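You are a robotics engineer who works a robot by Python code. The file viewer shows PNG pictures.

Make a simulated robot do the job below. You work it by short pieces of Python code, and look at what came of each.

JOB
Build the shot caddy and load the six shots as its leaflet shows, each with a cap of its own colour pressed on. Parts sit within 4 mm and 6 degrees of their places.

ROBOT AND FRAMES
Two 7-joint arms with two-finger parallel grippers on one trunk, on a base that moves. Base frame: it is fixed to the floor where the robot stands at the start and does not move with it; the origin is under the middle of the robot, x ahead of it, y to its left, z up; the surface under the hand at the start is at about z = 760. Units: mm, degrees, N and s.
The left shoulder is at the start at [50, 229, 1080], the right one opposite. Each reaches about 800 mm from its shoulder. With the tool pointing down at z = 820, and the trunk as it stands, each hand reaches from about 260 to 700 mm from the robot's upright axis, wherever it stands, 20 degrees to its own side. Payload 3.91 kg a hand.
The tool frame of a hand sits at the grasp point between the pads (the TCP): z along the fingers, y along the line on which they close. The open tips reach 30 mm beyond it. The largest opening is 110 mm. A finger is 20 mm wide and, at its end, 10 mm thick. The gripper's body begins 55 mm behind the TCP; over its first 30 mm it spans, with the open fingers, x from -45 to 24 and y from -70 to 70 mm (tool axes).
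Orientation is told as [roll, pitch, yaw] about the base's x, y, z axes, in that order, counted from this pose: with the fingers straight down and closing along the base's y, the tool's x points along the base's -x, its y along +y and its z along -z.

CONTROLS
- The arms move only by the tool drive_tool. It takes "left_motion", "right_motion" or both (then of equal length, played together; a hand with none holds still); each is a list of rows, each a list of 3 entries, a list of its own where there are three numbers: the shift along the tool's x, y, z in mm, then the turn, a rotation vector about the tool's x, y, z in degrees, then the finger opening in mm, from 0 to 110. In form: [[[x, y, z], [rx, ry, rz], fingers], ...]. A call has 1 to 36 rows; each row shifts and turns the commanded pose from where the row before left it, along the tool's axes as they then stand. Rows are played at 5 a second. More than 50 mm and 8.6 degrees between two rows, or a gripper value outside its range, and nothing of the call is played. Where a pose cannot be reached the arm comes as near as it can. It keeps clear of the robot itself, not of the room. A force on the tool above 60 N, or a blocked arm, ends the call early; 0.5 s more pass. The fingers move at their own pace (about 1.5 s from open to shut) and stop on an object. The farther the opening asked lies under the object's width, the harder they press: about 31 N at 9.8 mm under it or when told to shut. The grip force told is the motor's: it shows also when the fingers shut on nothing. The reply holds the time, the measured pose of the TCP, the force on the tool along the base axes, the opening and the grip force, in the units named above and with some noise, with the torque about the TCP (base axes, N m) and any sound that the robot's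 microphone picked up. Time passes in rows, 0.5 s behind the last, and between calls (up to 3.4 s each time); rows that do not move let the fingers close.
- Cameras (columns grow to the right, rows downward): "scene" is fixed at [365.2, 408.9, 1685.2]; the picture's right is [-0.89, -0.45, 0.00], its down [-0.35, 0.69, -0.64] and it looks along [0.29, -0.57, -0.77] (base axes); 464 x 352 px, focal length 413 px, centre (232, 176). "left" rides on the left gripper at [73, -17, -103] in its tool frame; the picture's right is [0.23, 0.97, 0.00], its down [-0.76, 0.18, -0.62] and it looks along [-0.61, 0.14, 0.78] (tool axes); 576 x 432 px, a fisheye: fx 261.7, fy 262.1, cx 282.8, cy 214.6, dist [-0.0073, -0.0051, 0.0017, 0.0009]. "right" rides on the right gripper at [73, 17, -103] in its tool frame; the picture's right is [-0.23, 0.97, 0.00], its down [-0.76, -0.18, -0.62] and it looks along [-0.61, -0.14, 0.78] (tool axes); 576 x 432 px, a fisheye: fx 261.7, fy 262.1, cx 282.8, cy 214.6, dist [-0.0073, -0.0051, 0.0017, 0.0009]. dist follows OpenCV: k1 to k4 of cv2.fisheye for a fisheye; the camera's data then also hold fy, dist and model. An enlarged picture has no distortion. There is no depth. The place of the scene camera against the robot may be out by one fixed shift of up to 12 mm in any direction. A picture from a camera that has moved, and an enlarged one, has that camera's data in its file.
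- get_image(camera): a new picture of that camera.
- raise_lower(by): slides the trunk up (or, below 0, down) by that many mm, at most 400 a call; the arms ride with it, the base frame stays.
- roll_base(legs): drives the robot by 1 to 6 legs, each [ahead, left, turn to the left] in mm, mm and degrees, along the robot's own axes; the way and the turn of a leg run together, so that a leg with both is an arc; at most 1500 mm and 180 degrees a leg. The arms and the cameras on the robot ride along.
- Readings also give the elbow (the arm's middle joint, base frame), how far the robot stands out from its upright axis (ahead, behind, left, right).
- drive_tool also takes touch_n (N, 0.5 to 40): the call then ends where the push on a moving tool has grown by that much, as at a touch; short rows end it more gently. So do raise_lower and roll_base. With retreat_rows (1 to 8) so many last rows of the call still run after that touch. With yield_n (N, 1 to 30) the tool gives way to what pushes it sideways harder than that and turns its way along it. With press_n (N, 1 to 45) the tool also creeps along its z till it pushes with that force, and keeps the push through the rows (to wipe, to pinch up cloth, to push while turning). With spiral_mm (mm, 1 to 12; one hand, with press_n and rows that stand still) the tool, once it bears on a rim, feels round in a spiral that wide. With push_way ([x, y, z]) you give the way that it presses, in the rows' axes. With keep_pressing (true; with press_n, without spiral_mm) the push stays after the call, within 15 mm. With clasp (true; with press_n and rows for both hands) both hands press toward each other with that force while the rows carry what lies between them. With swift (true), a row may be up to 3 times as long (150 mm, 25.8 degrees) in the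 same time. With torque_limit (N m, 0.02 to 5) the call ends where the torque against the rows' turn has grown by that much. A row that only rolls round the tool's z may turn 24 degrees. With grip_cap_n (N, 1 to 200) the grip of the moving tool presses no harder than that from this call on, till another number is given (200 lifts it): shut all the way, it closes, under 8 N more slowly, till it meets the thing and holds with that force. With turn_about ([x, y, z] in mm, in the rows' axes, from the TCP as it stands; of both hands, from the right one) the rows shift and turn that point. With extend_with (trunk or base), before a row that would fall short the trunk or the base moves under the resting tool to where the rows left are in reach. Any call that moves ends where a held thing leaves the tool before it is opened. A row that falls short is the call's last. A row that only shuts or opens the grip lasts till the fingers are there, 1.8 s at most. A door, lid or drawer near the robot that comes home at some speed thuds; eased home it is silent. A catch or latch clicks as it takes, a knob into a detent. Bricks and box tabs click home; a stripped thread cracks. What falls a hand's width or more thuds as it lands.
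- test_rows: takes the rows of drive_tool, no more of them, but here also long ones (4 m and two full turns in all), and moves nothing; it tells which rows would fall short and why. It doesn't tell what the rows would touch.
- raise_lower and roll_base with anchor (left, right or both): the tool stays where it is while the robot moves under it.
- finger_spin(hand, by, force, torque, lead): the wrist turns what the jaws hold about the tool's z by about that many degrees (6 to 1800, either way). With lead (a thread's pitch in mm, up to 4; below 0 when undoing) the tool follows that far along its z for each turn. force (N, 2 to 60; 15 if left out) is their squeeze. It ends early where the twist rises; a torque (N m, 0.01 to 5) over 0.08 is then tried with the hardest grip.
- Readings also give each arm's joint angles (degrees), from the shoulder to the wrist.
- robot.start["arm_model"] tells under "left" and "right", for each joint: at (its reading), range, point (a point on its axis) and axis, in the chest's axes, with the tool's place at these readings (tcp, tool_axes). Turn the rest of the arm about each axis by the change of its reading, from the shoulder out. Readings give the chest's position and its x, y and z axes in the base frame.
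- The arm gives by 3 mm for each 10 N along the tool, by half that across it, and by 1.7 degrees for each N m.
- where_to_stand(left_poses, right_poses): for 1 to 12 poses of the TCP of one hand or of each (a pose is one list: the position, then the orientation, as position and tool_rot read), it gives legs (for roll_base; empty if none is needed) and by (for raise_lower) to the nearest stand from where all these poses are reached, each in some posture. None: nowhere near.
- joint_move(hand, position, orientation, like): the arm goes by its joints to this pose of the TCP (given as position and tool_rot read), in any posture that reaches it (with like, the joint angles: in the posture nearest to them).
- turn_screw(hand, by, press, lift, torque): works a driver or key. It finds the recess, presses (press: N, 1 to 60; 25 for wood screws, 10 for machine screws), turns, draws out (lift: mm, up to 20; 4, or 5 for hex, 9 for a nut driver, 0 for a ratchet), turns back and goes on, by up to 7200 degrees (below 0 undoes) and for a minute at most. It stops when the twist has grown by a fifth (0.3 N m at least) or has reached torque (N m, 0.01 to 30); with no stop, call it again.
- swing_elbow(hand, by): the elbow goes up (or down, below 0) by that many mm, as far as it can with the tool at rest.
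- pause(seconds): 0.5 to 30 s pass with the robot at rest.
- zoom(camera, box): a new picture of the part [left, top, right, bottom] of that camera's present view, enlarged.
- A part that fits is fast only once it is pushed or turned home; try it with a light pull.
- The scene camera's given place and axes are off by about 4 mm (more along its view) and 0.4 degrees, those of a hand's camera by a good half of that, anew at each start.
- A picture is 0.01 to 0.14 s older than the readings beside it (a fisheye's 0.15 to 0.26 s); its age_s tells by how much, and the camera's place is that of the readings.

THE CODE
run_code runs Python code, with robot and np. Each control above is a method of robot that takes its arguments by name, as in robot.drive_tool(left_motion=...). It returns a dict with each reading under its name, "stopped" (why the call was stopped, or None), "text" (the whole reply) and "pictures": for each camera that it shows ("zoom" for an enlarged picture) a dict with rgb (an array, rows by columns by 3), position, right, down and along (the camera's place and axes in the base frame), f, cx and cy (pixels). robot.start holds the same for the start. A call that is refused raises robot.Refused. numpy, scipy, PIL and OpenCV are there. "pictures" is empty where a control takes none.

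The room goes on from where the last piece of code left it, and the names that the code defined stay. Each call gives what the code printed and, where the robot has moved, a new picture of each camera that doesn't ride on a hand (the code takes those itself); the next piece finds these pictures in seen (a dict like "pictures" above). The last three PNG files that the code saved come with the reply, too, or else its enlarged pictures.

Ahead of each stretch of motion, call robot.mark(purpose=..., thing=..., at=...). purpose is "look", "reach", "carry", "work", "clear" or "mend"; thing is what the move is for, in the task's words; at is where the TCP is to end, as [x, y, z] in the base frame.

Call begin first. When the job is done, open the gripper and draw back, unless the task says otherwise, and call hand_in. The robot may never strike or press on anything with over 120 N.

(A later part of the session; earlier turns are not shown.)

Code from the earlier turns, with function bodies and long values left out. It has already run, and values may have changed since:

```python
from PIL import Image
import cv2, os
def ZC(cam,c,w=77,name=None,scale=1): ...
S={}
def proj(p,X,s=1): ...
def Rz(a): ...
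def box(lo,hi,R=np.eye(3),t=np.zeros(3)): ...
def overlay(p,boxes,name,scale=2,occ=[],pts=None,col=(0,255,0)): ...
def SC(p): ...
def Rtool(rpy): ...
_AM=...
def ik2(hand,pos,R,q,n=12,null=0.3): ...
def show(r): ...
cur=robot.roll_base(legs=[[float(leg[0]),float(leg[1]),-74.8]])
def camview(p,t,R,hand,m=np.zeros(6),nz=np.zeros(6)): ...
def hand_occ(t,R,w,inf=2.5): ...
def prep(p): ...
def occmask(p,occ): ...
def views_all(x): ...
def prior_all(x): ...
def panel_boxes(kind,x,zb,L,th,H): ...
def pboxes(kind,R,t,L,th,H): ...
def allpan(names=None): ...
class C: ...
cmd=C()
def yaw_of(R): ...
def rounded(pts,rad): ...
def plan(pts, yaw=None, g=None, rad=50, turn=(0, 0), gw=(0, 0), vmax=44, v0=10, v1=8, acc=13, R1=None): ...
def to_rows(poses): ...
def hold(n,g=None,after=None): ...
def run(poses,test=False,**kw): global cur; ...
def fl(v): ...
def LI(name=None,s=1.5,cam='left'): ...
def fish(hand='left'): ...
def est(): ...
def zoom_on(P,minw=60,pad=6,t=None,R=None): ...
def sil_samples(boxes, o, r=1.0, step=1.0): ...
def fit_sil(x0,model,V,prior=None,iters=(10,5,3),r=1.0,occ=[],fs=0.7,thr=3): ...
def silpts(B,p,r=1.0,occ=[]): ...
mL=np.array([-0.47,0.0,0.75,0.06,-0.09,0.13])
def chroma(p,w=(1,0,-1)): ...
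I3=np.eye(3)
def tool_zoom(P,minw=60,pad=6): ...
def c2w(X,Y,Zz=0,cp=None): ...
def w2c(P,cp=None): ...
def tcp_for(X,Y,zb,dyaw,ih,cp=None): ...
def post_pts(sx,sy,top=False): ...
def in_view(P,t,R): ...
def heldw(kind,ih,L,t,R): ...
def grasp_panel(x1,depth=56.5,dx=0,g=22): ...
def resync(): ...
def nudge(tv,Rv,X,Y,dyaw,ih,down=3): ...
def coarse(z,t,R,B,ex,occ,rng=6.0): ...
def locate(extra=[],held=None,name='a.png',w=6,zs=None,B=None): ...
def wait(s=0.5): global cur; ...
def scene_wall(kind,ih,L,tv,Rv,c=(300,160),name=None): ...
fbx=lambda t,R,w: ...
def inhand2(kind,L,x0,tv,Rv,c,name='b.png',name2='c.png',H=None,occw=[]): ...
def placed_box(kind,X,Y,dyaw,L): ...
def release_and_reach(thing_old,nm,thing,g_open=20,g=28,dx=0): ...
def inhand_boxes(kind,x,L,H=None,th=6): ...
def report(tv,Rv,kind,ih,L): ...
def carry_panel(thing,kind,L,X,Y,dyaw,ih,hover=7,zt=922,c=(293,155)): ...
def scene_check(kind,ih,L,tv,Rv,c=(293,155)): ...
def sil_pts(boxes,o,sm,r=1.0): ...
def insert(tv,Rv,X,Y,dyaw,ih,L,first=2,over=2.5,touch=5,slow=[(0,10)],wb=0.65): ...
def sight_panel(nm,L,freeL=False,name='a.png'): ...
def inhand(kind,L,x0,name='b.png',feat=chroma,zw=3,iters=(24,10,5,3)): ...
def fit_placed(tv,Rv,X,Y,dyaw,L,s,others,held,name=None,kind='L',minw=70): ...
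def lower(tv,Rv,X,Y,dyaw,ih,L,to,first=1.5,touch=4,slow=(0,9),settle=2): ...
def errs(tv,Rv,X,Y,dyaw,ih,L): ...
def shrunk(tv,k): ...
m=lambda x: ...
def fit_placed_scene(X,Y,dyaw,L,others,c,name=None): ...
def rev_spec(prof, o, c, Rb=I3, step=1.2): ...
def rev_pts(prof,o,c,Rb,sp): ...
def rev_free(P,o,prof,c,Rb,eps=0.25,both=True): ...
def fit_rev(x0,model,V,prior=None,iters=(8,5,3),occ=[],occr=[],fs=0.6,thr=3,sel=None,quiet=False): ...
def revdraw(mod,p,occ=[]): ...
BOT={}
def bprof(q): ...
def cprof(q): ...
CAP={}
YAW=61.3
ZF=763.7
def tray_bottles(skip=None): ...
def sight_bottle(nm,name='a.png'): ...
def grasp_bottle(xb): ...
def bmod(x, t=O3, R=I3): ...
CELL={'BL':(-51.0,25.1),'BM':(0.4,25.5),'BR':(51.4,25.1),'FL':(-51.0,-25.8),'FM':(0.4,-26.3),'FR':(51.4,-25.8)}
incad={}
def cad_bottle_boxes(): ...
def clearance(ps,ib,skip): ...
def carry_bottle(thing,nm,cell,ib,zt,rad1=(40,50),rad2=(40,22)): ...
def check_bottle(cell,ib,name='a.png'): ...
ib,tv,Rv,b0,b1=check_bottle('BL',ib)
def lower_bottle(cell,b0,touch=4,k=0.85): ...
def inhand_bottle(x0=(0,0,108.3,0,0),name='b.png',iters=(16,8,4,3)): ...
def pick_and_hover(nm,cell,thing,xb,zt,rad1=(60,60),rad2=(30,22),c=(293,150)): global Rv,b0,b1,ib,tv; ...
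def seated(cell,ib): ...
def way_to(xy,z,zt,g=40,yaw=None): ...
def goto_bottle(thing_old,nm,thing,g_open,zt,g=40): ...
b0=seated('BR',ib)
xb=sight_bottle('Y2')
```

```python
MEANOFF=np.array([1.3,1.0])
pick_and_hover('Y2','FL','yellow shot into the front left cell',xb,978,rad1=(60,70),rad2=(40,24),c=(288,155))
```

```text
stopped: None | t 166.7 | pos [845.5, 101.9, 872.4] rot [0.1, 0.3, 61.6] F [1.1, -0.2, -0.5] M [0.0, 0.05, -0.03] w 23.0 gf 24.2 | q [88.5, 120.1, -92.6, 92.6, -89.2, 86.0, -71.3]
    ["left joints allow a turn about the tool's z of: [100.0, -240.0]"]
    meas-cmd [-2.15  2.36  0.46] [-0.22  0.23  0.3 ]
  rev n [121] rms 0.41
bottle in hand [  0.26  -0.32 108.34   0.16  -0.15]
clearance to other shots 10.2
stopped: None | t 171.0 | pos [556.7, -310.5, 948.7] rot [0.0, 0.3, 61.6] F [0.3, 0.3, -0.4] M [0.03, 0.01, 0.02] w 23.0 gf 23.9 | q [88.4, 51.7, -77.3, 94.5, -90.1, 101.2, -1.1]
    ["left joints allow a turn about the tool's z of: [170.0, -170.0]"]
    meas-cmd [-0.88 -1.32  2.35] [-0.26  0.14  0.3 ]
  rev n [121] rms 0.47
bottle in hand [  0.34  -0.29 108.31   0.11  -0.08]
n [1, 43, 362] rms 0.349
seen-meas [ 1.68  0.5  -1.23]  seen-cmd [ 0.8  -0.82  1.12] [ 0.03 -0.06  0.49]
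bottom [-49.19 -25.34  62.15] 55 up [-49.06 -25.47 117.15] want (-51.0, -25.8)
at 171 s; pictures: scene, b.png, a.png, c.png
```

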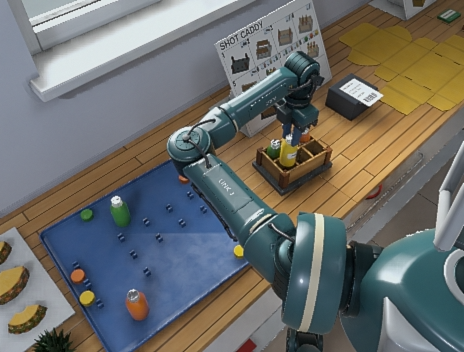

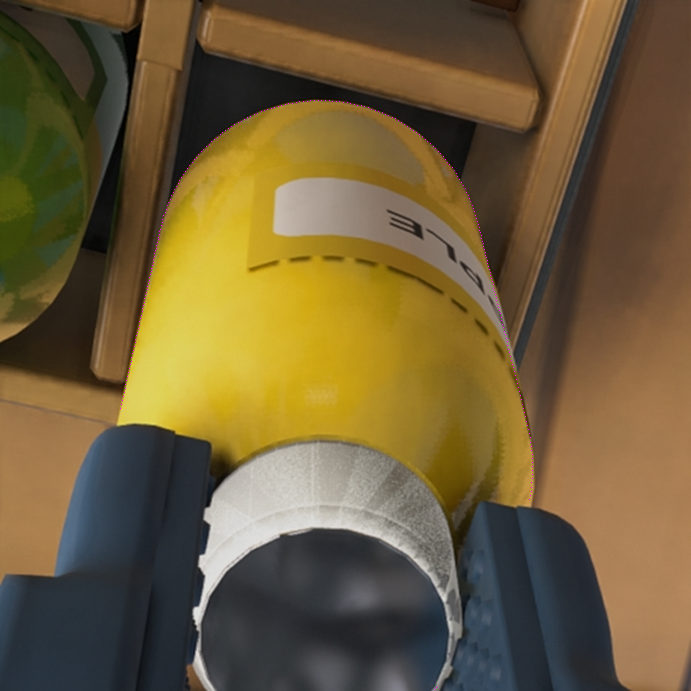

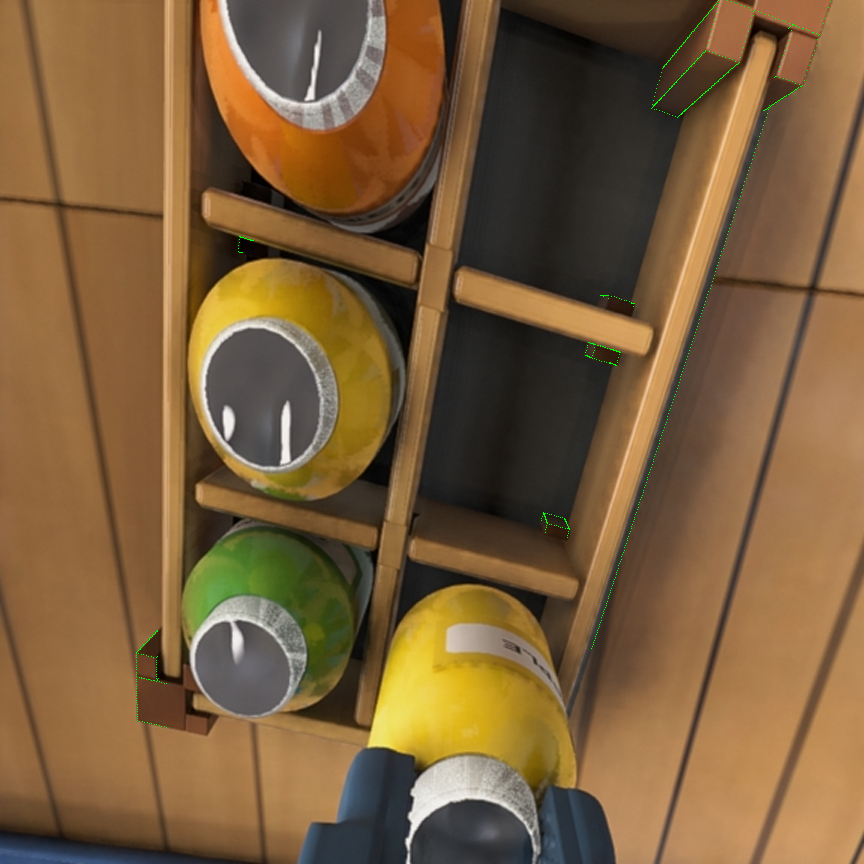

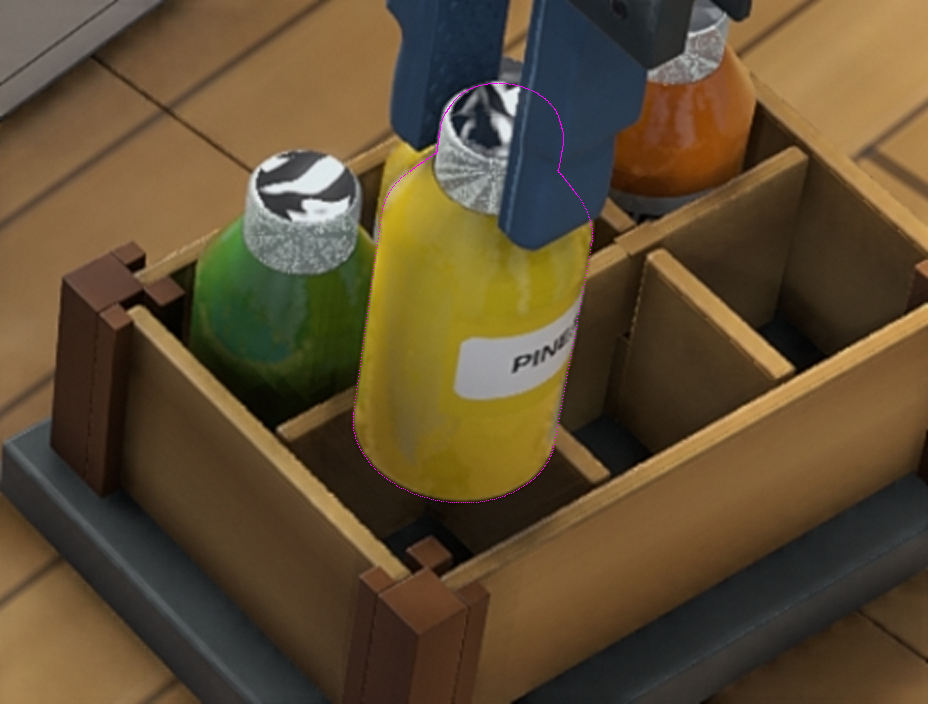

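```python
left=lower_bottle('FL',b0,k=0.7)
b0=seated('FL',ib)
print(cur['robot x, y, heading'],cur['chest position'])
def evalpath(x,y,h,T,q0,dz=0):
    Rb=Rz(h); q=np.array(q0,float); rg=_AM['left']['rg']
    for nm,p1 in T:
        for _ in range(3): q,e=ik2('left',Rb.T@(np.array(p1,float)-[x,y,1080+dz]),Rb.T@Rtool([0,0,YAW]),q,n=15,null=0.05)
        print('  ',nm,q.round(0),'err',round(e,1))
T2=[('O2',[702,191,872]),('O2up',[702,191,990]),('FM',[534,-353,990]),('G1',[881,10,990]),('FR',[510,-398,990]),('BRcap',[555,-423,895]),('y2',[824,223,794]),('o2',[877,190,794]),('g2',[971,44,794]),('o1',[807,-179,794]),('g1',[642,-172,794]),('y1',[566,-40,794]),('y1up',[566,-40,900])]
for h in (-74.7,-66.7):
    print(h); evalpath(163,87,h,T2,[83,140,-86,131,-86,86,-52])
```

```text
stopped: None | t 175.0 | pos [556.9, -308.7, 886.7] rot [0.0, 0.3, 61.6] F [-0.3, 0.9, 1.9] M [0.02, -0.01, -0.02] w 23.0 gf 24.0 | q [81.8, 52.7, -79.6, 95.6, -94.5, 94.1, -1.4]
    ["left joints allow a turn about the tool's z of: [170.0, -170.0]"]
    meas-cmd [-1.   -0.78  4.51] [-0.26  0.14  0.3 ]
went down 62.0 of 62.2
n [5, 20, 261] rms 0.309
seen-meas [ 2.28  0.31 -1.21]  seen-cmd [ 1.28 -0.48  3.3 ] [0.02 0.03 0.48]
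bottom [-50.89 -25.54   0.17]
[162.6, 86.6, -74.8] [162.1, 86.7, 1079.7]
-74.7
   O2 [ 74. 147. -94. 125. -85.  73. -72.] err 28.6
   O2up [ 92. 147. -70. 121. -80. 110. -70.] err 8.5
   FM [ 92.  41. -74.  83. -91. 107.  -2.] err 0.0
   G1 [ 84. 101. -67.  77. -93. 107. -68.] err 0.0
   FR [ 94.  32. -78.  71. -91. 105.  -4.] err 0.0
   BRcap [ 87.  31. -84.  61. -94.  93. -14.] err 0.0
   y2 [  77.  132. -107.   91.  -81.   63.  -88.] err 0.0
   o2 [  78.  121. -106.   78.  -78.   65.  -90.] err 0.0
   g2 [  78.   88. -105.   42.  -70.   72.  -93.] err 0.0
   o1 [ 83.  77. -99.  76. -88.  74. -45.] err 0.0
   g1 [  83.   80. -100.  111.  -98.   74.  -12.] err 0.0
   y1 [  77.  101. -104.  142. -110.   72.   -0.] err 0.0
   y1up [ 87. 106. -85. 144. -88.  91.  -4.] err 9.7
-66.7
   O2 [ 81. 138. -92. 125. -89.  80. -65.] err 0.0
   O2up [ 77. 139. -67. 122. -74.  97. -66.] err 0.0
   FM [ 89.  27. -70.  73. -97. 109.  -7.] err 0.0
   G1 [ 83.  87. -64.  74. -96. 109. -67.] err 0.0
   FR [ 94.  17. -77.  59. -94. 104. -11.] err 0.0
   BRcap [ 88.  15. -83.  46. -96.  93. -22.] err 0.0
   y2 [  71.  120. -101.   93.  -81.   62.  -83.] err 0.0
   o2 [ 72. 109. -99.  79. -78.  66. -86.] err 0.0
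   g2 [ 74.  75. -93.  36. -78.  76. -92.] err 0.0
   o1 [ 80.  63. -94.  69. -90.  77. -46.] err 0.0
   g1 [ 81.  67. -96. 105. -97.  77. -13.] err 0.0
   y1 [  76.   87. -100.  137. -108.   75.    1.] err 0.0
   y1up [ 89.  90. -87. 141. -88.  92.  -1.] err 0.0
at 175 s; pictures: scene, a.png
```

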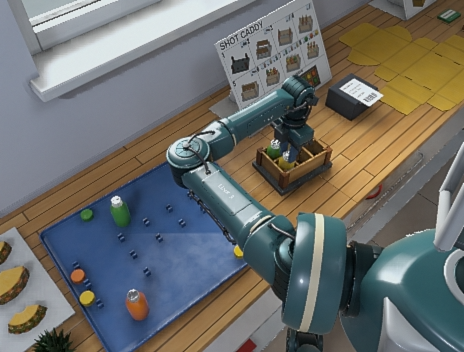

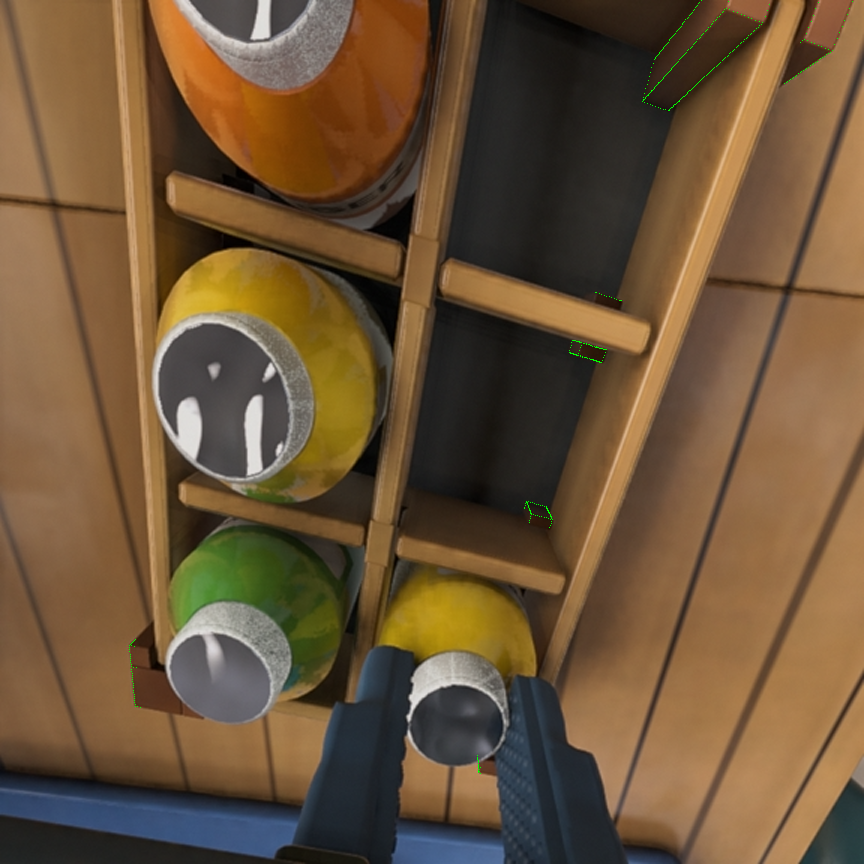

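```python
incad['FL']=(b0[0],b0[1])
robot.mark(purpose='clear',thing='yellow shot in the front left cell',at=fl([*cmd.p[:2],935]))
run(hold(1,33))
run(plan([[*cmd.p[:2],935]],v0=14,v1=14))
before=cur
robot.mark(purpose='reach',thing='orange shot for the front middle cell',at=fl([*BOT['O2']['xy'],872]))
cur=robot.roll_base(legs=[[0,0,8]]); show(cur); print(before['robot x, y, heading'],cur['robot x, y, heading'],before['chest position'],cur['chest position'],before['right_position'],cur['right_position'],before['right_tool_rot'],cur['right_tool_rot'])
```

```text
stopped: None | t 175.6 | pos [557.9, -308.1, 884.6] rot [0.1, 0.3, 61.6] F [-0.5, 0.1, -0.9] M [0.01, -0.02, 0.0] w 32.9 gf 0.2 | q [81.6, 52.8, -79.7, 95.7, -94.6, 93.9, -1.5]
    ["left joints allow a turn about the tool's z of: [170.0, -170.0]"]
    meas-cmd [-0.   -0.18  2.41] [-0.22  0.23  0.3 ]
stopped: None | t 176.9 | pos [557.5, -308.9, 938.4] rot [0.0, 0.3, 61.6] F [0.3, -0.3, 0.0] M [-0.02, 0.0, -0.02] w 32.9 gf 0.0 | q [86.7, 52.2, -76.9, 95.1, -91.0, 100.4, -1.1]
    ["left joints allow a turn about the tool's z of: [170.0, -170.0]"]
    meas-cmd [-0.4  -0.98  3.4 ] [-0.26  0.14  0.3 ]
stopped: None | t 178.0 | pos [607.9, -251.9, 936.7] rot [0.0, 0.2, 69.4] F [-0.3, 0.0, 0.4] M [0.0, -0.01, -0.02] w 32.9 gf 0.0 | q [86.7, 52.2, -76.9, 95.1, -91.1, 100.4, -1.1]
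[162.6, 86.6, -74.8] [159.9, 89.2, -66.8] [162.1, 86.6, 1079.7] [162.1, 86.5, 1079.7] [16.6, -363.9, 1068.0] [80.2, -380.3, 1069.5] [-0.1, 0.1, -74.7] [-0.1, 0.0, -66.8]
at 178 s; pictures: scene
```

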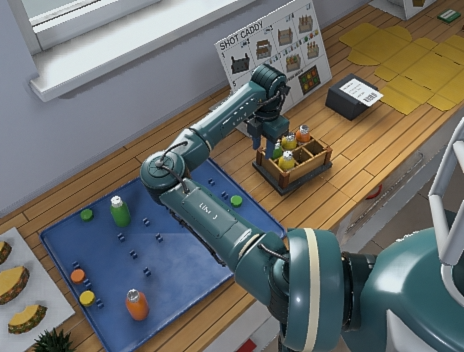

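```python
c0=np.array([162.1,86.6,0]); cmd.p=c0+Rz(7.9)@(cmd.p-c0)+[0.3,-1.2,1.5]; cmd.R=Rz(7.9)@cmd.R
tgt=np.r_[BOT['O2']['xy']-[0.3,0.6],902]
ps=plan([[tgt[0],tgt[1],935],tgt],yaw=YAW,g=40,rad=[(60,22)],turn=(0,30),gw=(0,50))
t=run(ps+[(ps[-1][0]-[0,0,30],ps[-1][1],40),(ps[-1][0]+[0,0,15],ps[-1][1],40),(ps[-1][0]+[0,0,55],ps[-1][1],40),(ps[-1][0]+[0,0,90],ps[-1][1],40)],test=True)
if 'every row is in reach' in t['text']:
    run(ps+hold(2,None,ps)); xb=sight_bottle('O2')
```

```text
19 rows: every row is in reach
stopped: None | t 181.5 | pos [699.6, 190.6, 901.1] rot [0.0, 0.1, 61.8] F [0.0, 0.5, 0.2] M [0.01, -0.01, -0.02] w 41.0 gf 0.0 | q [88.1, 139.2, -87.8, 126.0, -88.1, 89.8, -64.6]
    ["left joints allow a turn about the tool's z of: [100.0, -240.0]"]
    meas-cmd [-2.52 -0.08 -0.9 ] [-0.09  0.05  0.5 ]
  rev n [170] rms 0.54
O2 [703.64 193.35 763.97] in tool [ -3.07  -0.05 138.03]
at 182 s; pictures: scene, a.png
```

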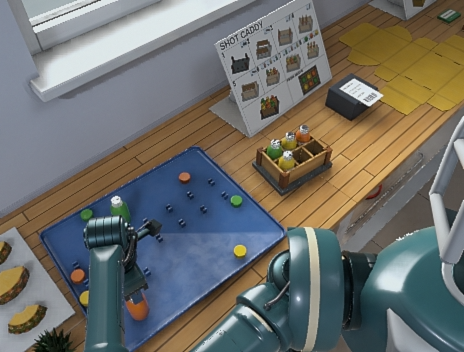

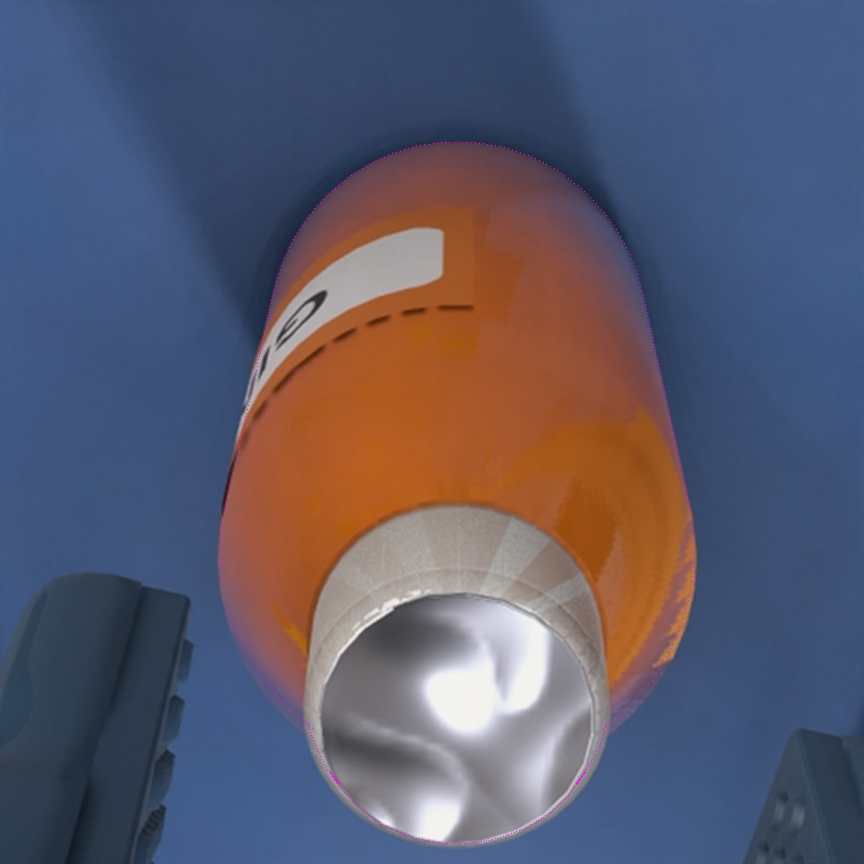

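```python
MEANOFF=np.array([0.6,0.3])
pick_and_hover('O2','FM','orange shot into the front middle cell',xb,992,rad1=(80,90),c=(293,153))
```

```text
stopped: None | t 183.4 | pos [700.2, 194.0, 873.6] rot [0.0, 0.2, 61.5] F [-1.7, 0.4, 4.8] M [-0.01, -0.01, 0.0] w 22.5 gf 22.1 | q [88.5, 139.4, -93.4, 125.5, -91.5, 85.7, -65.6]
    ["left joints allow a turn about the tool's z of: [100.0, -240.0]"]
    meas-cmd [-3.44  0.65  1.22] [-0.18  0.1   0.2 ]
  rev n [122] rms 0.42
bottle in hand [  0.86   0.08 108.65  -0.07  -0.01]
clearance to other shots 8.9
stopped: None | t 188.1 | pos [533.6, -352.6, 948.3] rot [-0.1, 0.2, 61.5] F [0.2, 0.4, -0.8] M [0.01, 0.03, 0.01] w 22.5 gf 21.5 | q [92.8, 30.0, -83.1, 75.5, -89.8, 98.4, -6.0]
    ["left joints allow a turn about the tool's z of: [160.0, -170.0]"]
    meas-cmd [-0.34  0.47  1.64] [-0.22  0.01  0.2 ]
  rev n [115] rms 0.39
bottle in hand [  0.93   0.09 108.7   -0.06   0.01]
n [17, 54, 182, 98, 568] rms 0.44
seen-meas [ 1.46  1.62 -0.46]  seen-cmd [1.13 2.09 1.18] [-0.19 -0.15  0.37]
bottom [ -1.18 -26.27  62.14] 55 up [ -1.27 -26.42 117.14] want (0.4, -26.3)
at 188 s; pictures: scene, b.png, a.png, c.png
```

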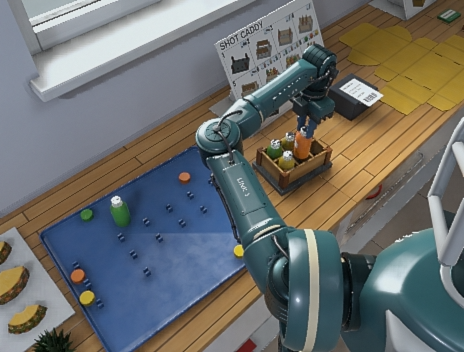

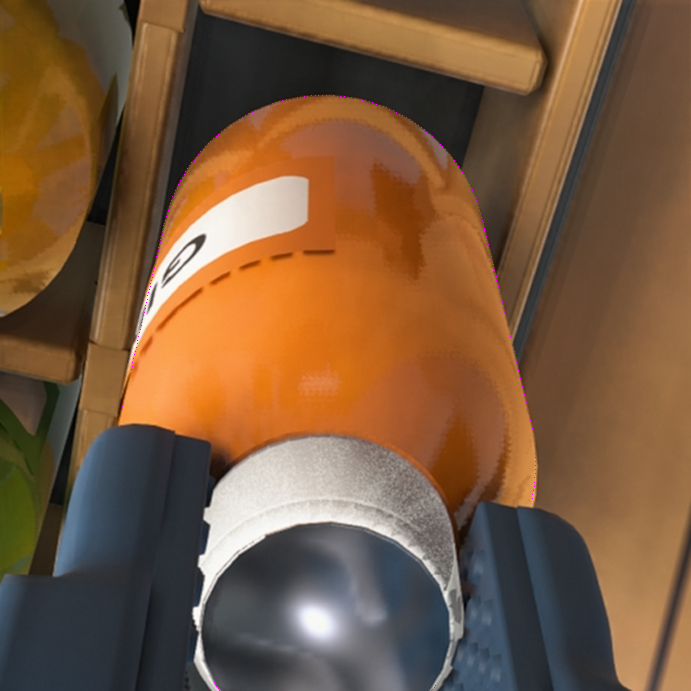

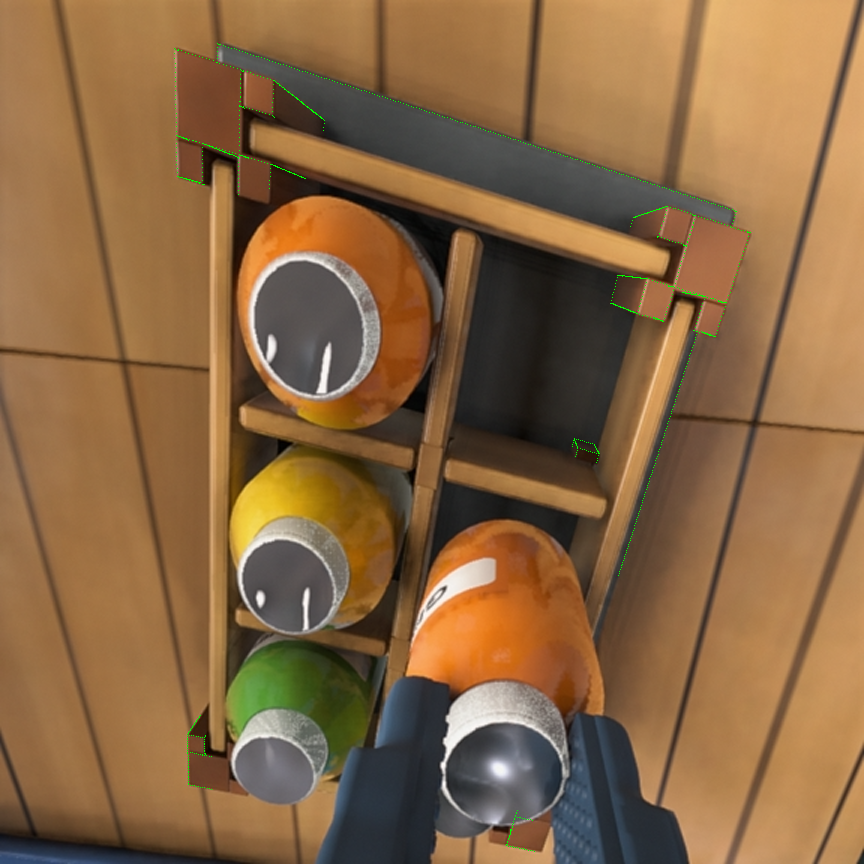

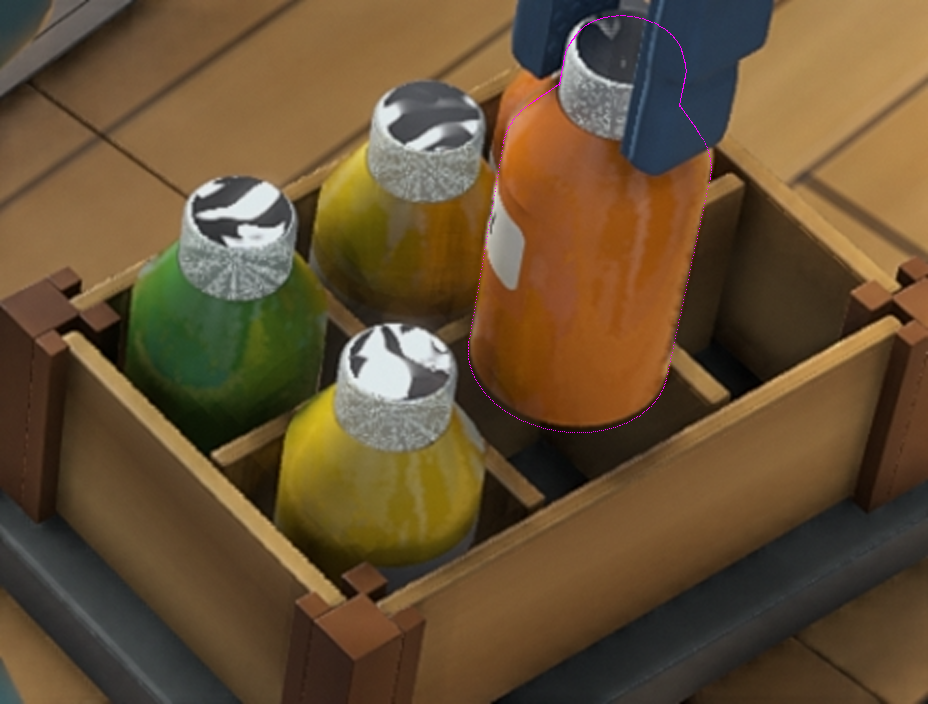

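```python
left=lower_bottle('FM',b0+[0.4,0,1.5],k=0.85)
b0=seated('FM',ib)
```

```text
stopped: stopped in row 19 (left hand): the force on the tool changed by as much as was asked; the commanded pose now lies on the row's line, as far along as the tool got | t 192.6 | pos [532.1, -354.1, 886.1] rot [-0.1, 0.1, 61.5] F [0.3, -0.8, 0.4] M [-0.01, -0.01, 0.05] w 22.5 gf 21.3 | q [86.9, 30.2, -85.4, 76.2, -93.4, 92.2, -5.9]
    ["left joints allow a turn about the tool's z of: [160.0, -180.0]", "stopped in row 19 (left hand): the force on the tool changed by as much as was asked; the commanded pose now lies on the row's line, as far along as the tool got"]
    resynced
went down 62.2 of 63.6
n [0, 11, 158, 111, 423] rms 0.455
seen-meas [ 2.32  1.39 -0.51]  seen-cmd [0.98 1.22 1.13] [-0.25  0.04  0.4 ]
bottom [  0.94 -26.27  -0.12]
at 193 s; pictures: scene, a.png
```

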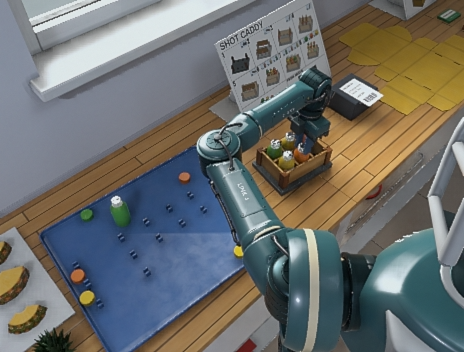

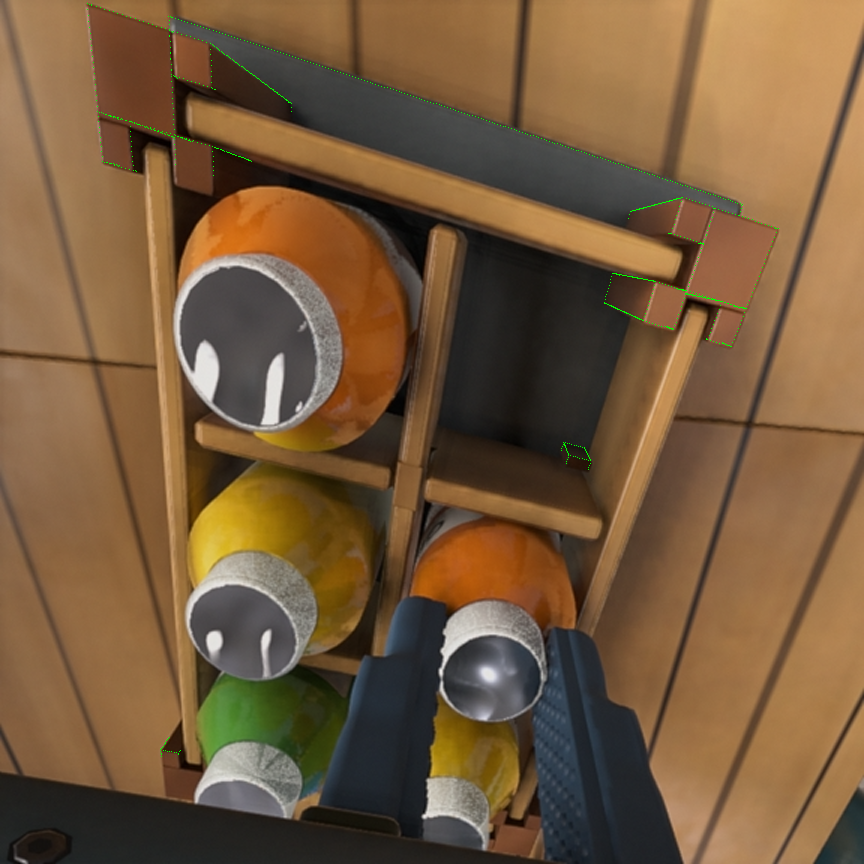

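```python
incad['FM']=(b0[0],b0[1])
goto_bottle('orange shot in the front middle cell','G1','green shot for the front right cell',33,935)
xb=sight_bottle('G1')
```

```text
stopped: None | t 193.1 | pos [532.1, -354.1, 886.0] rot [-0.1, 0.1, 61.5] F [0.2, 0.6, -0.1] M [-0.01, 0.01, -0.03] w 32.8 gf 0.0 | q [86.9, 30.2, -85.4, 76.2, -93.4, 92.2, -5.8]
    ["left joints allow a turn about the tool's z of: [160.0, -180.0]"]
    meas-cmd [-1.34 -0.17  1.54] [-0.14 -0.04  0.2 ]
stopped: None | t 197.0 | pos [878.7, 11.3, 902.5] rot [0.2, 0.3, 61.3] F [0.3, -0.3, 0.2] M [0.0, 0.01, 0.02] w 40.1 gf 0.0 | q [81.1, 90.9, -78.7, 77.1, -90.0, 92.5, -65.6]
    ["left joints allow a turn about the tool's z of: [100.0, -230.0]"]
    meas-cmd [-2.14  1.39  0.5 ] [-0.17  0.32 -0.  ]
  rev n [180] rms 0.59
G1 [882.77   9.91 763.31] in tool [ -0.93  -1.7  138.69]
at 197 s; pictures: scene, a.png
```

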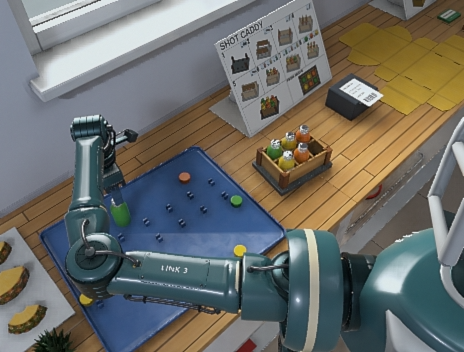

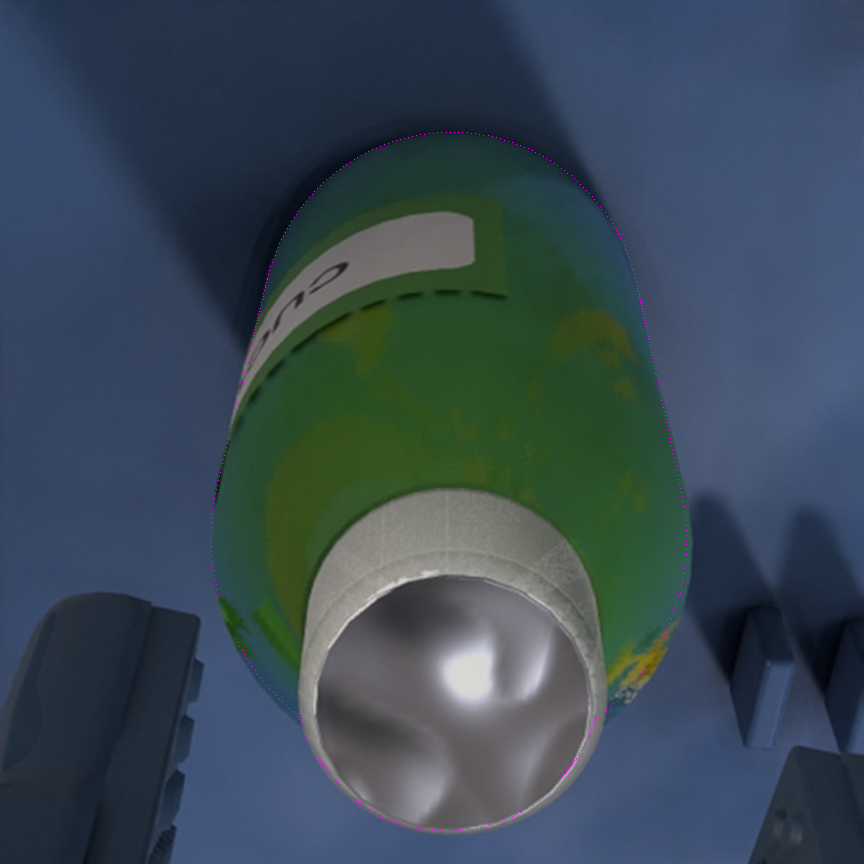

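```python
MEANOFF=np.array([1.0,1.2])
pick_and_hover('G1','FR','green shot into the front right cell',xb+[0,0,1.0],994,rad1=(80,90),c=(300,150))
```

```text
stopped: None | t 198.7 | pos [879.9, 10.2, 872.0] rot [0.4, 0.4, 61.5] F [-1.0, -0.3, 1.6] M [0.02, 0.04, 0.02] w 23.2 gf 22.5 | q [77.9, 90.5, -80.9, 76.4, -88.7, 87.3, -66.0]
    ["left joints allow a turn about the tool's z of: [100.0, -230.0]"]
    meas-cmd [-2.87  0.29 -0.56] [-0.16  0.54  0.2 ]
  rev n [120] rms 0.48
bottle in hand [ -0.76  -0.77 108.43   0.41  -0.22]
clearance to other shots 9.6
stopped: None | t 203.2 | pos [507.7, -401.5, 948.0] rot [0.1, 0.3, 61.3] F [-0.7, -0.5, -1.2] M [-0.02, -0.03, 0.02] w 23.2 gf 23.0 | q [91.6, 18.6, -80.6, 60.4, -93.4, 99.1, -10.1]
    ["left joints allow a turn about the tool's z of: [160.0, -180.0]"]
    meas-cmd [-0.39 -1.25  1.57] [-0.22  0.23 -0.  ]
  rev n [119] rms 0.54
bottle in hand [ -0.57  -0.84 107.95   0.27  -0.47]
n [19, 14, 230, 197, 596] rms 0.402
seen-meas [ 2.29  1.99 -1.65]  seen-cmd [ 1.9   0.74 -0.08] [-0.09  0.14  0.24]
bottom [ 52.03 -24.77  61.39] 55 up [ 52.34 -24.95 116.39] want (51.6, -25.7)
at 203 s; pictures: scene, b.png, a.png, c.png
```

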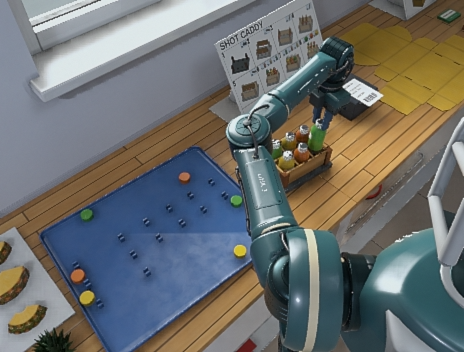

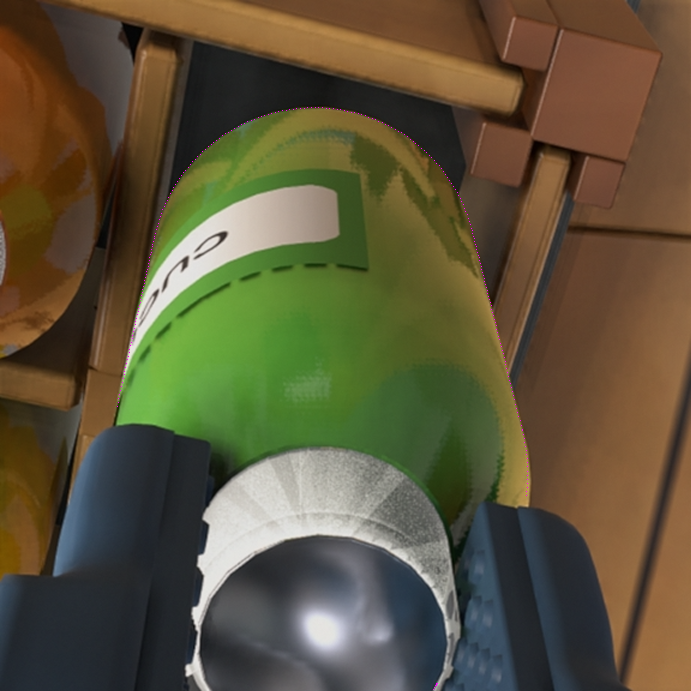

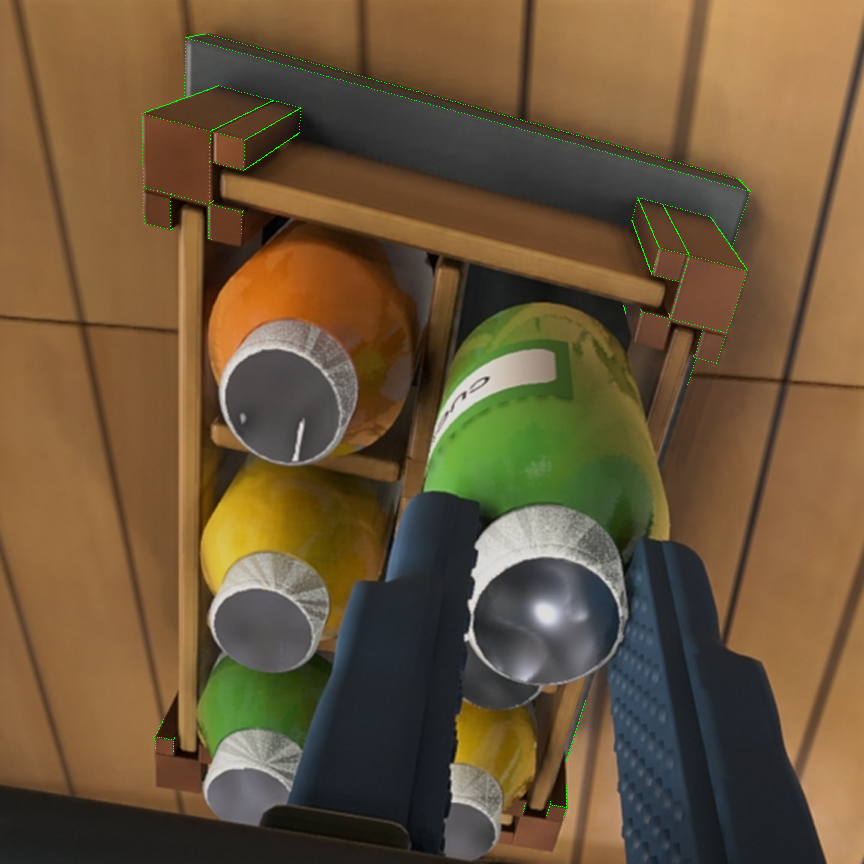

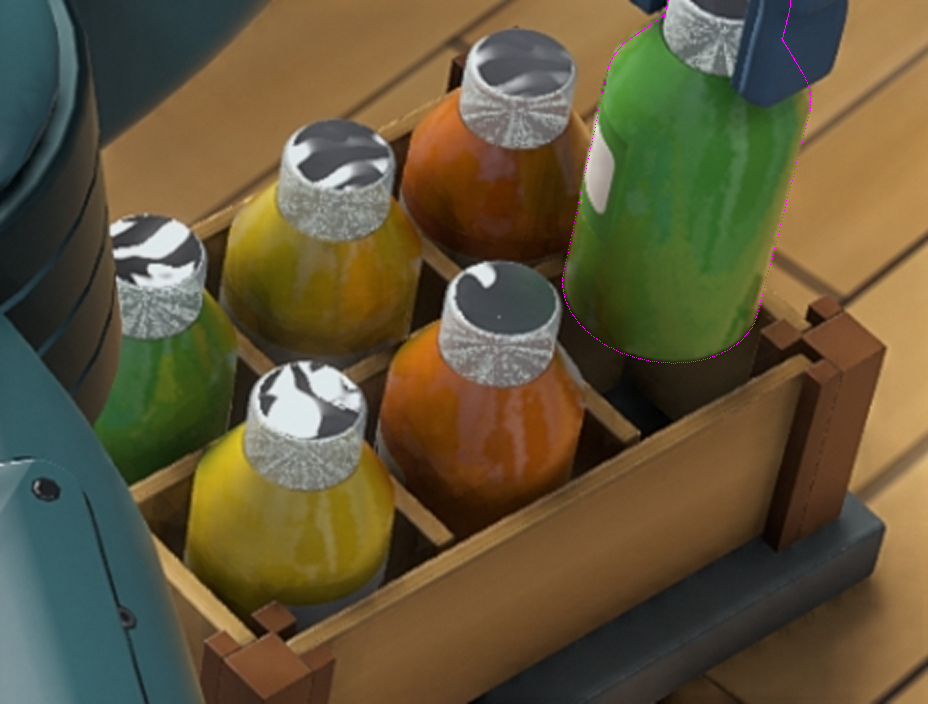

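```python
left=lower_bottle('FR',b0,k=0.8)
b0=seated('FR',ib)
```

```text
stopped: None | t 207.2 | pos [509.0, -399.8, 886.0] rot [0.1, 0.3, 61.3] F [-0.4, -0.3, 2.7] M [0.02, 0.03, 0.03] w 23.2 gf 22.7 | q [86.0, 19.4, -82.6, 62.0, -96.0, 93.2, -9.6]
    ["left joints allow a turn about the tool's z of: [160.0, -180.0]"]
    meas-cmd [ 1.4  -0.21  2.96] [-0.22  0.23 -0.  ]
went down 62.0 of 61.4
n [0, 0, 214, 238, 541] rms 0.42
seen-meas [ 0.41  0.94 -0.07]  seen-cmd [1.82 0.72 2.89] [-0.02  0.18  0.3 ]
bottom [ 51.65 -25.71   0.97]
at 207 s; pictures: scene, a.png
```

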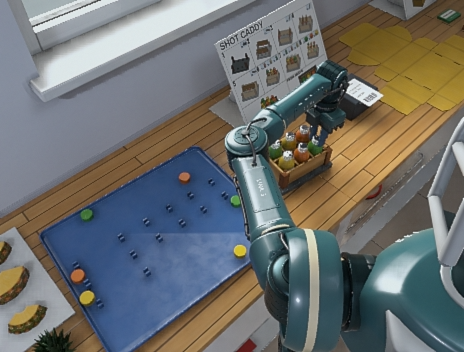

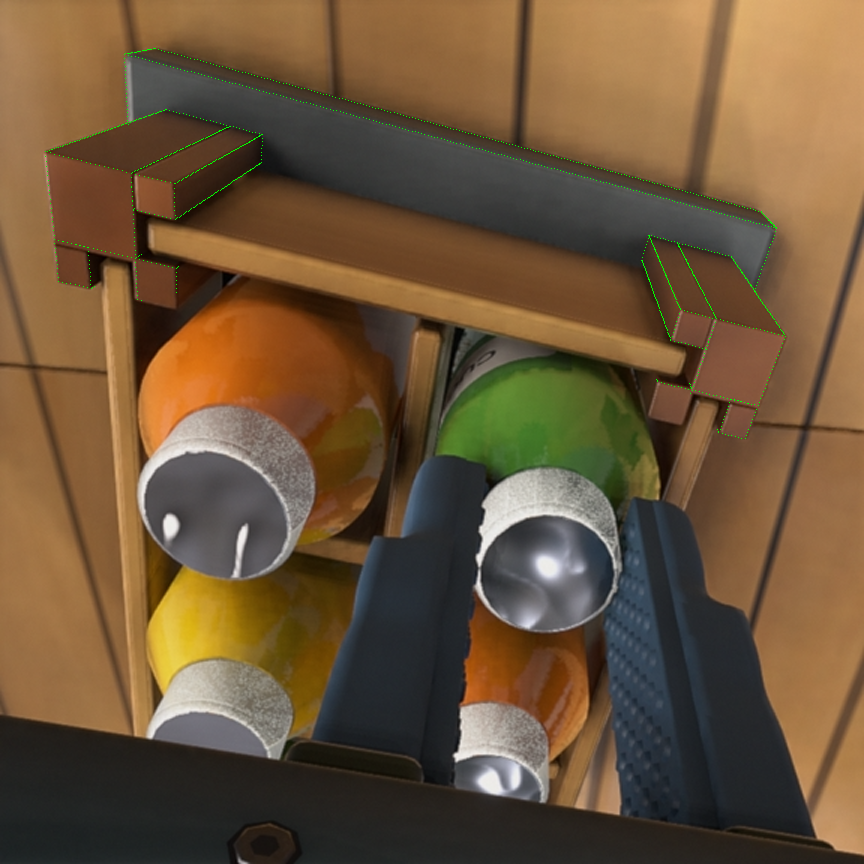

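```python
incad['FR']=(b0[0],b0[1])
def ortho(p,c,z,half=55,s=6):
    xs=np.arange(-half,half,1/s); A,Bq=np.meshgrid(xs,xs)
    # picture up = +x of the base, picture left = +y
    P=np.c_[c[0]-Bq.ravel(),c[1]-A.ravel(),np.full(A.size,z)]; u=proj(p,P)-0.5
    return cv2.remap(np.array(p['rgb']).astype(np.uint8),u[:,0].reshape(A.shape).astype(np.float32),u[:,1].reshape(A.shape).astype(np.float32),cv2.INTER_CUBIC)
def capmap(nm,yaw,src=None,w=40):
    c=CAP[nm]; p0=SC(robot.start['pictures']['scene']); u=proj(p0,[*c,770])[0]
    p=SC(src if src is not None else ZC('scene',u,70)); im=ortho(p,c,777.5,55,4).copy()
    for s in (-1,1):
        q=np.array([[a,s*b,0] for a,b in [(-10,w/2),(10,w/2),(10,w/2+11),(-10,w/2+11)]])@Rz(yaw).T
        cv2.polylines(im,[np.c_[(55-q[:,1])*4,(55-q[:,0])*4].astype(np.int32)],True,(255,0,255),1)
    cv2.putText(im,nm,(5,20),0,0.7,(255,255,255),1); return im
YC={'o2':61.3,'y2':100,'g2':-24,'y1':-24,'g1':61.3,'o1':61.3}
ims=[capmap('o2',YC['o2']),capmap('y2',YC['y2']),capmap('g2',YC['g2']),capmap('y1',YC['y1'],S['d']),capmap('g1',YC['g1'],S['b']),capmap('o1',YC['o1'])]
Image.fromarray(np.vstack([np.hstack(ims[:3]),np.hstack(ims[3:])])).save('a.png')
```

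```text
at 207 s; pictures: a.png
```

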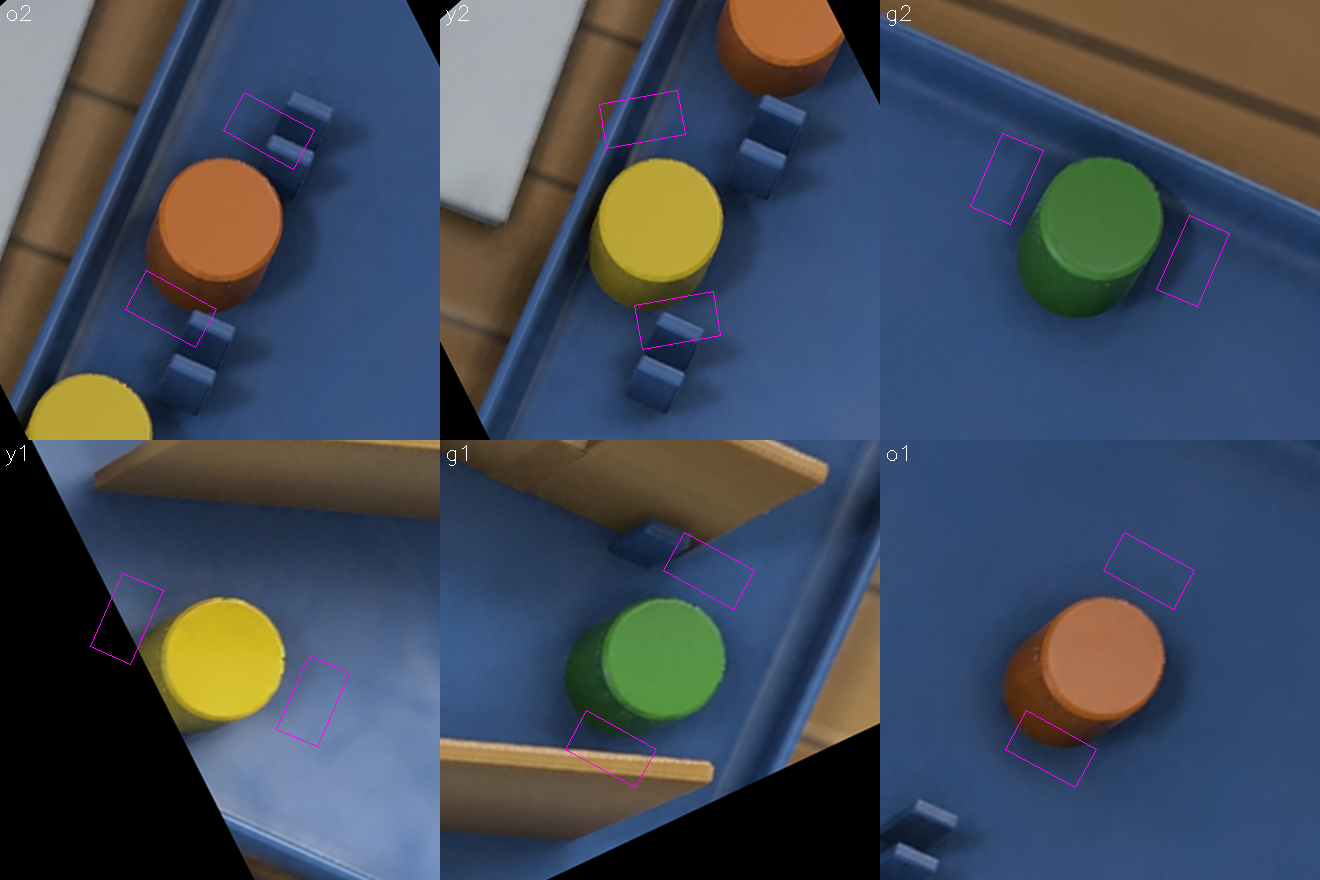

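```python
YC={'g1':46,'y1':64,'o1':61.3,'y2':66,'o2':66,'g2':-8}; DXC={'g1':0,'y1':0,'o1':0,'y2':3,'o2':8.5,'g2':-3}
CPF=cprof([15.4,15.7,1.0])
def goto_cap(thing_old,nm,thing,g_open,zt=935,release=True):
    if release:
        robot.mark(purpose='clear',thing=thing_old,at=fl([*cmd.p[:2],zt]))
        run(hold(1,g_open))
    R=Rtool([0,0,YC[nm]]); tgt=np.r_[CAP[nm]+[0.3,0],824]-R@[DXC[nm],0,0]
    d=tgt[:2]-cmd.p[:2]; L=np.linalg.norm(d); mid=cmd.p[:2]+d/L*min(150,L*0.62)
    ps=plan([[*cmd.p[:2],zt],[*mid,zt],[*tgt[:2],tgt[2]+45],tgt],yaw=YC[nm],g=39,rad=[(20,50),(60,80),(60,35)],turn=(45,25),gw=(50,50))
    Q=np.array([p for p,_,_ in ps]); near=[q[2]-30-777-93 for q in Q[4:] if abs(w2c(q)[0])<125 and abs(w2c(q)[1])<100]; print('tips over the shots',round(min(near),1) if near else None)
    t=robot.test_rows(left_motion=to_rows(ps+[(tgt-[0,0,28],ps[-1][1],39)]))
    if 'every row is in reach' not in t['text']: raise Exception(t['text'])
    robot.mark(purpose='reach',thing=thing,at=fl([*tgt[:2],797]))
    run(ps+hold(2,None,ps))
def sight_cap(nm,name='a.png',free=False):
    t,R=cmd.p,cmd.R; c=np.r_[CAP[nm]+[0.3,0],ZF]
    P=[c+[a,b,z] for a in (-19,19) for b in (-19,19) for z in (0,16)]
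    V=[camview(zoom_on(P,70,4),t,R,'left',mL)]
    m=lambda x:(cprof([x[3],x[4],1.0]),x[:3],I3); occ=hand_occ(t,R,cmd.g,1.0)[1:]+[box([-47,-85,-90],[24,85,-55],R,t)]
    x=fit_rev(np.r_[c,15.4,15.7],m,V,occ=occ,iters=(24,14,6,3),prior=lambda x:[(x[2]-ZF)*1.5,(x[3]-15.4)*(3 if free else 60),(x[4]-15.7)*(1 if free else 20)])
    print(nm,x,'in tool',(x[:3]-t)@R); overlay(V[0],[],name,1.4,pts=revdraw(m(x),V[0],occ)); return x
goto_cap('green shot in the front right cell','g1','green cap for the back left shot',33)
xk=sight_cap('g1',free=True); g=LI('l.png')
```

```text
stopped: None | t 207.8 | pos [508.1, -400.4, 884.5] rot [0.2, 0.3, 61.3] F [0.5, 0.2, -0.6] M [-0.02, 0.02, 0.0] w 33.2 gf 0.0 | q [85.9, 19.4, -82.7, 62.1, -96.0, 93.1, -9.6]
    ["left joints allow a turn about the tool's z of: [160.0, -180.0]"]
    meas-cmd [ 0.5  -0.81  1.46] [-0.17  0.32 -0.  ]
tips over the shots 26.1
stopped: None | t 210.8 | pos [641.9, -171.4, 824.7] rot [-0.2, 0.4, 46.3] F [0.4, 0.6, -0.4] M [0.01, 0.02, -0.01] w 39.3 gf 0.1 | q [75.4, 68.1, -83.9, 106.5, -97.3, 84.0, -28.5]
    ["left joints allow a turn about the tool's z of: [140.0, -200.0]"]
    meas-cmd [-0.08  0.76  0.7 ] [-0.43  0.13  0.3 ]
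  rev n [112] rms 0.37
g1 [ 641.05 -172.05  763.75   15.58   15.25] in tool [ 0.57  0.74 60.25]
at 211 s; pictures: scene, a.png, l.png
```

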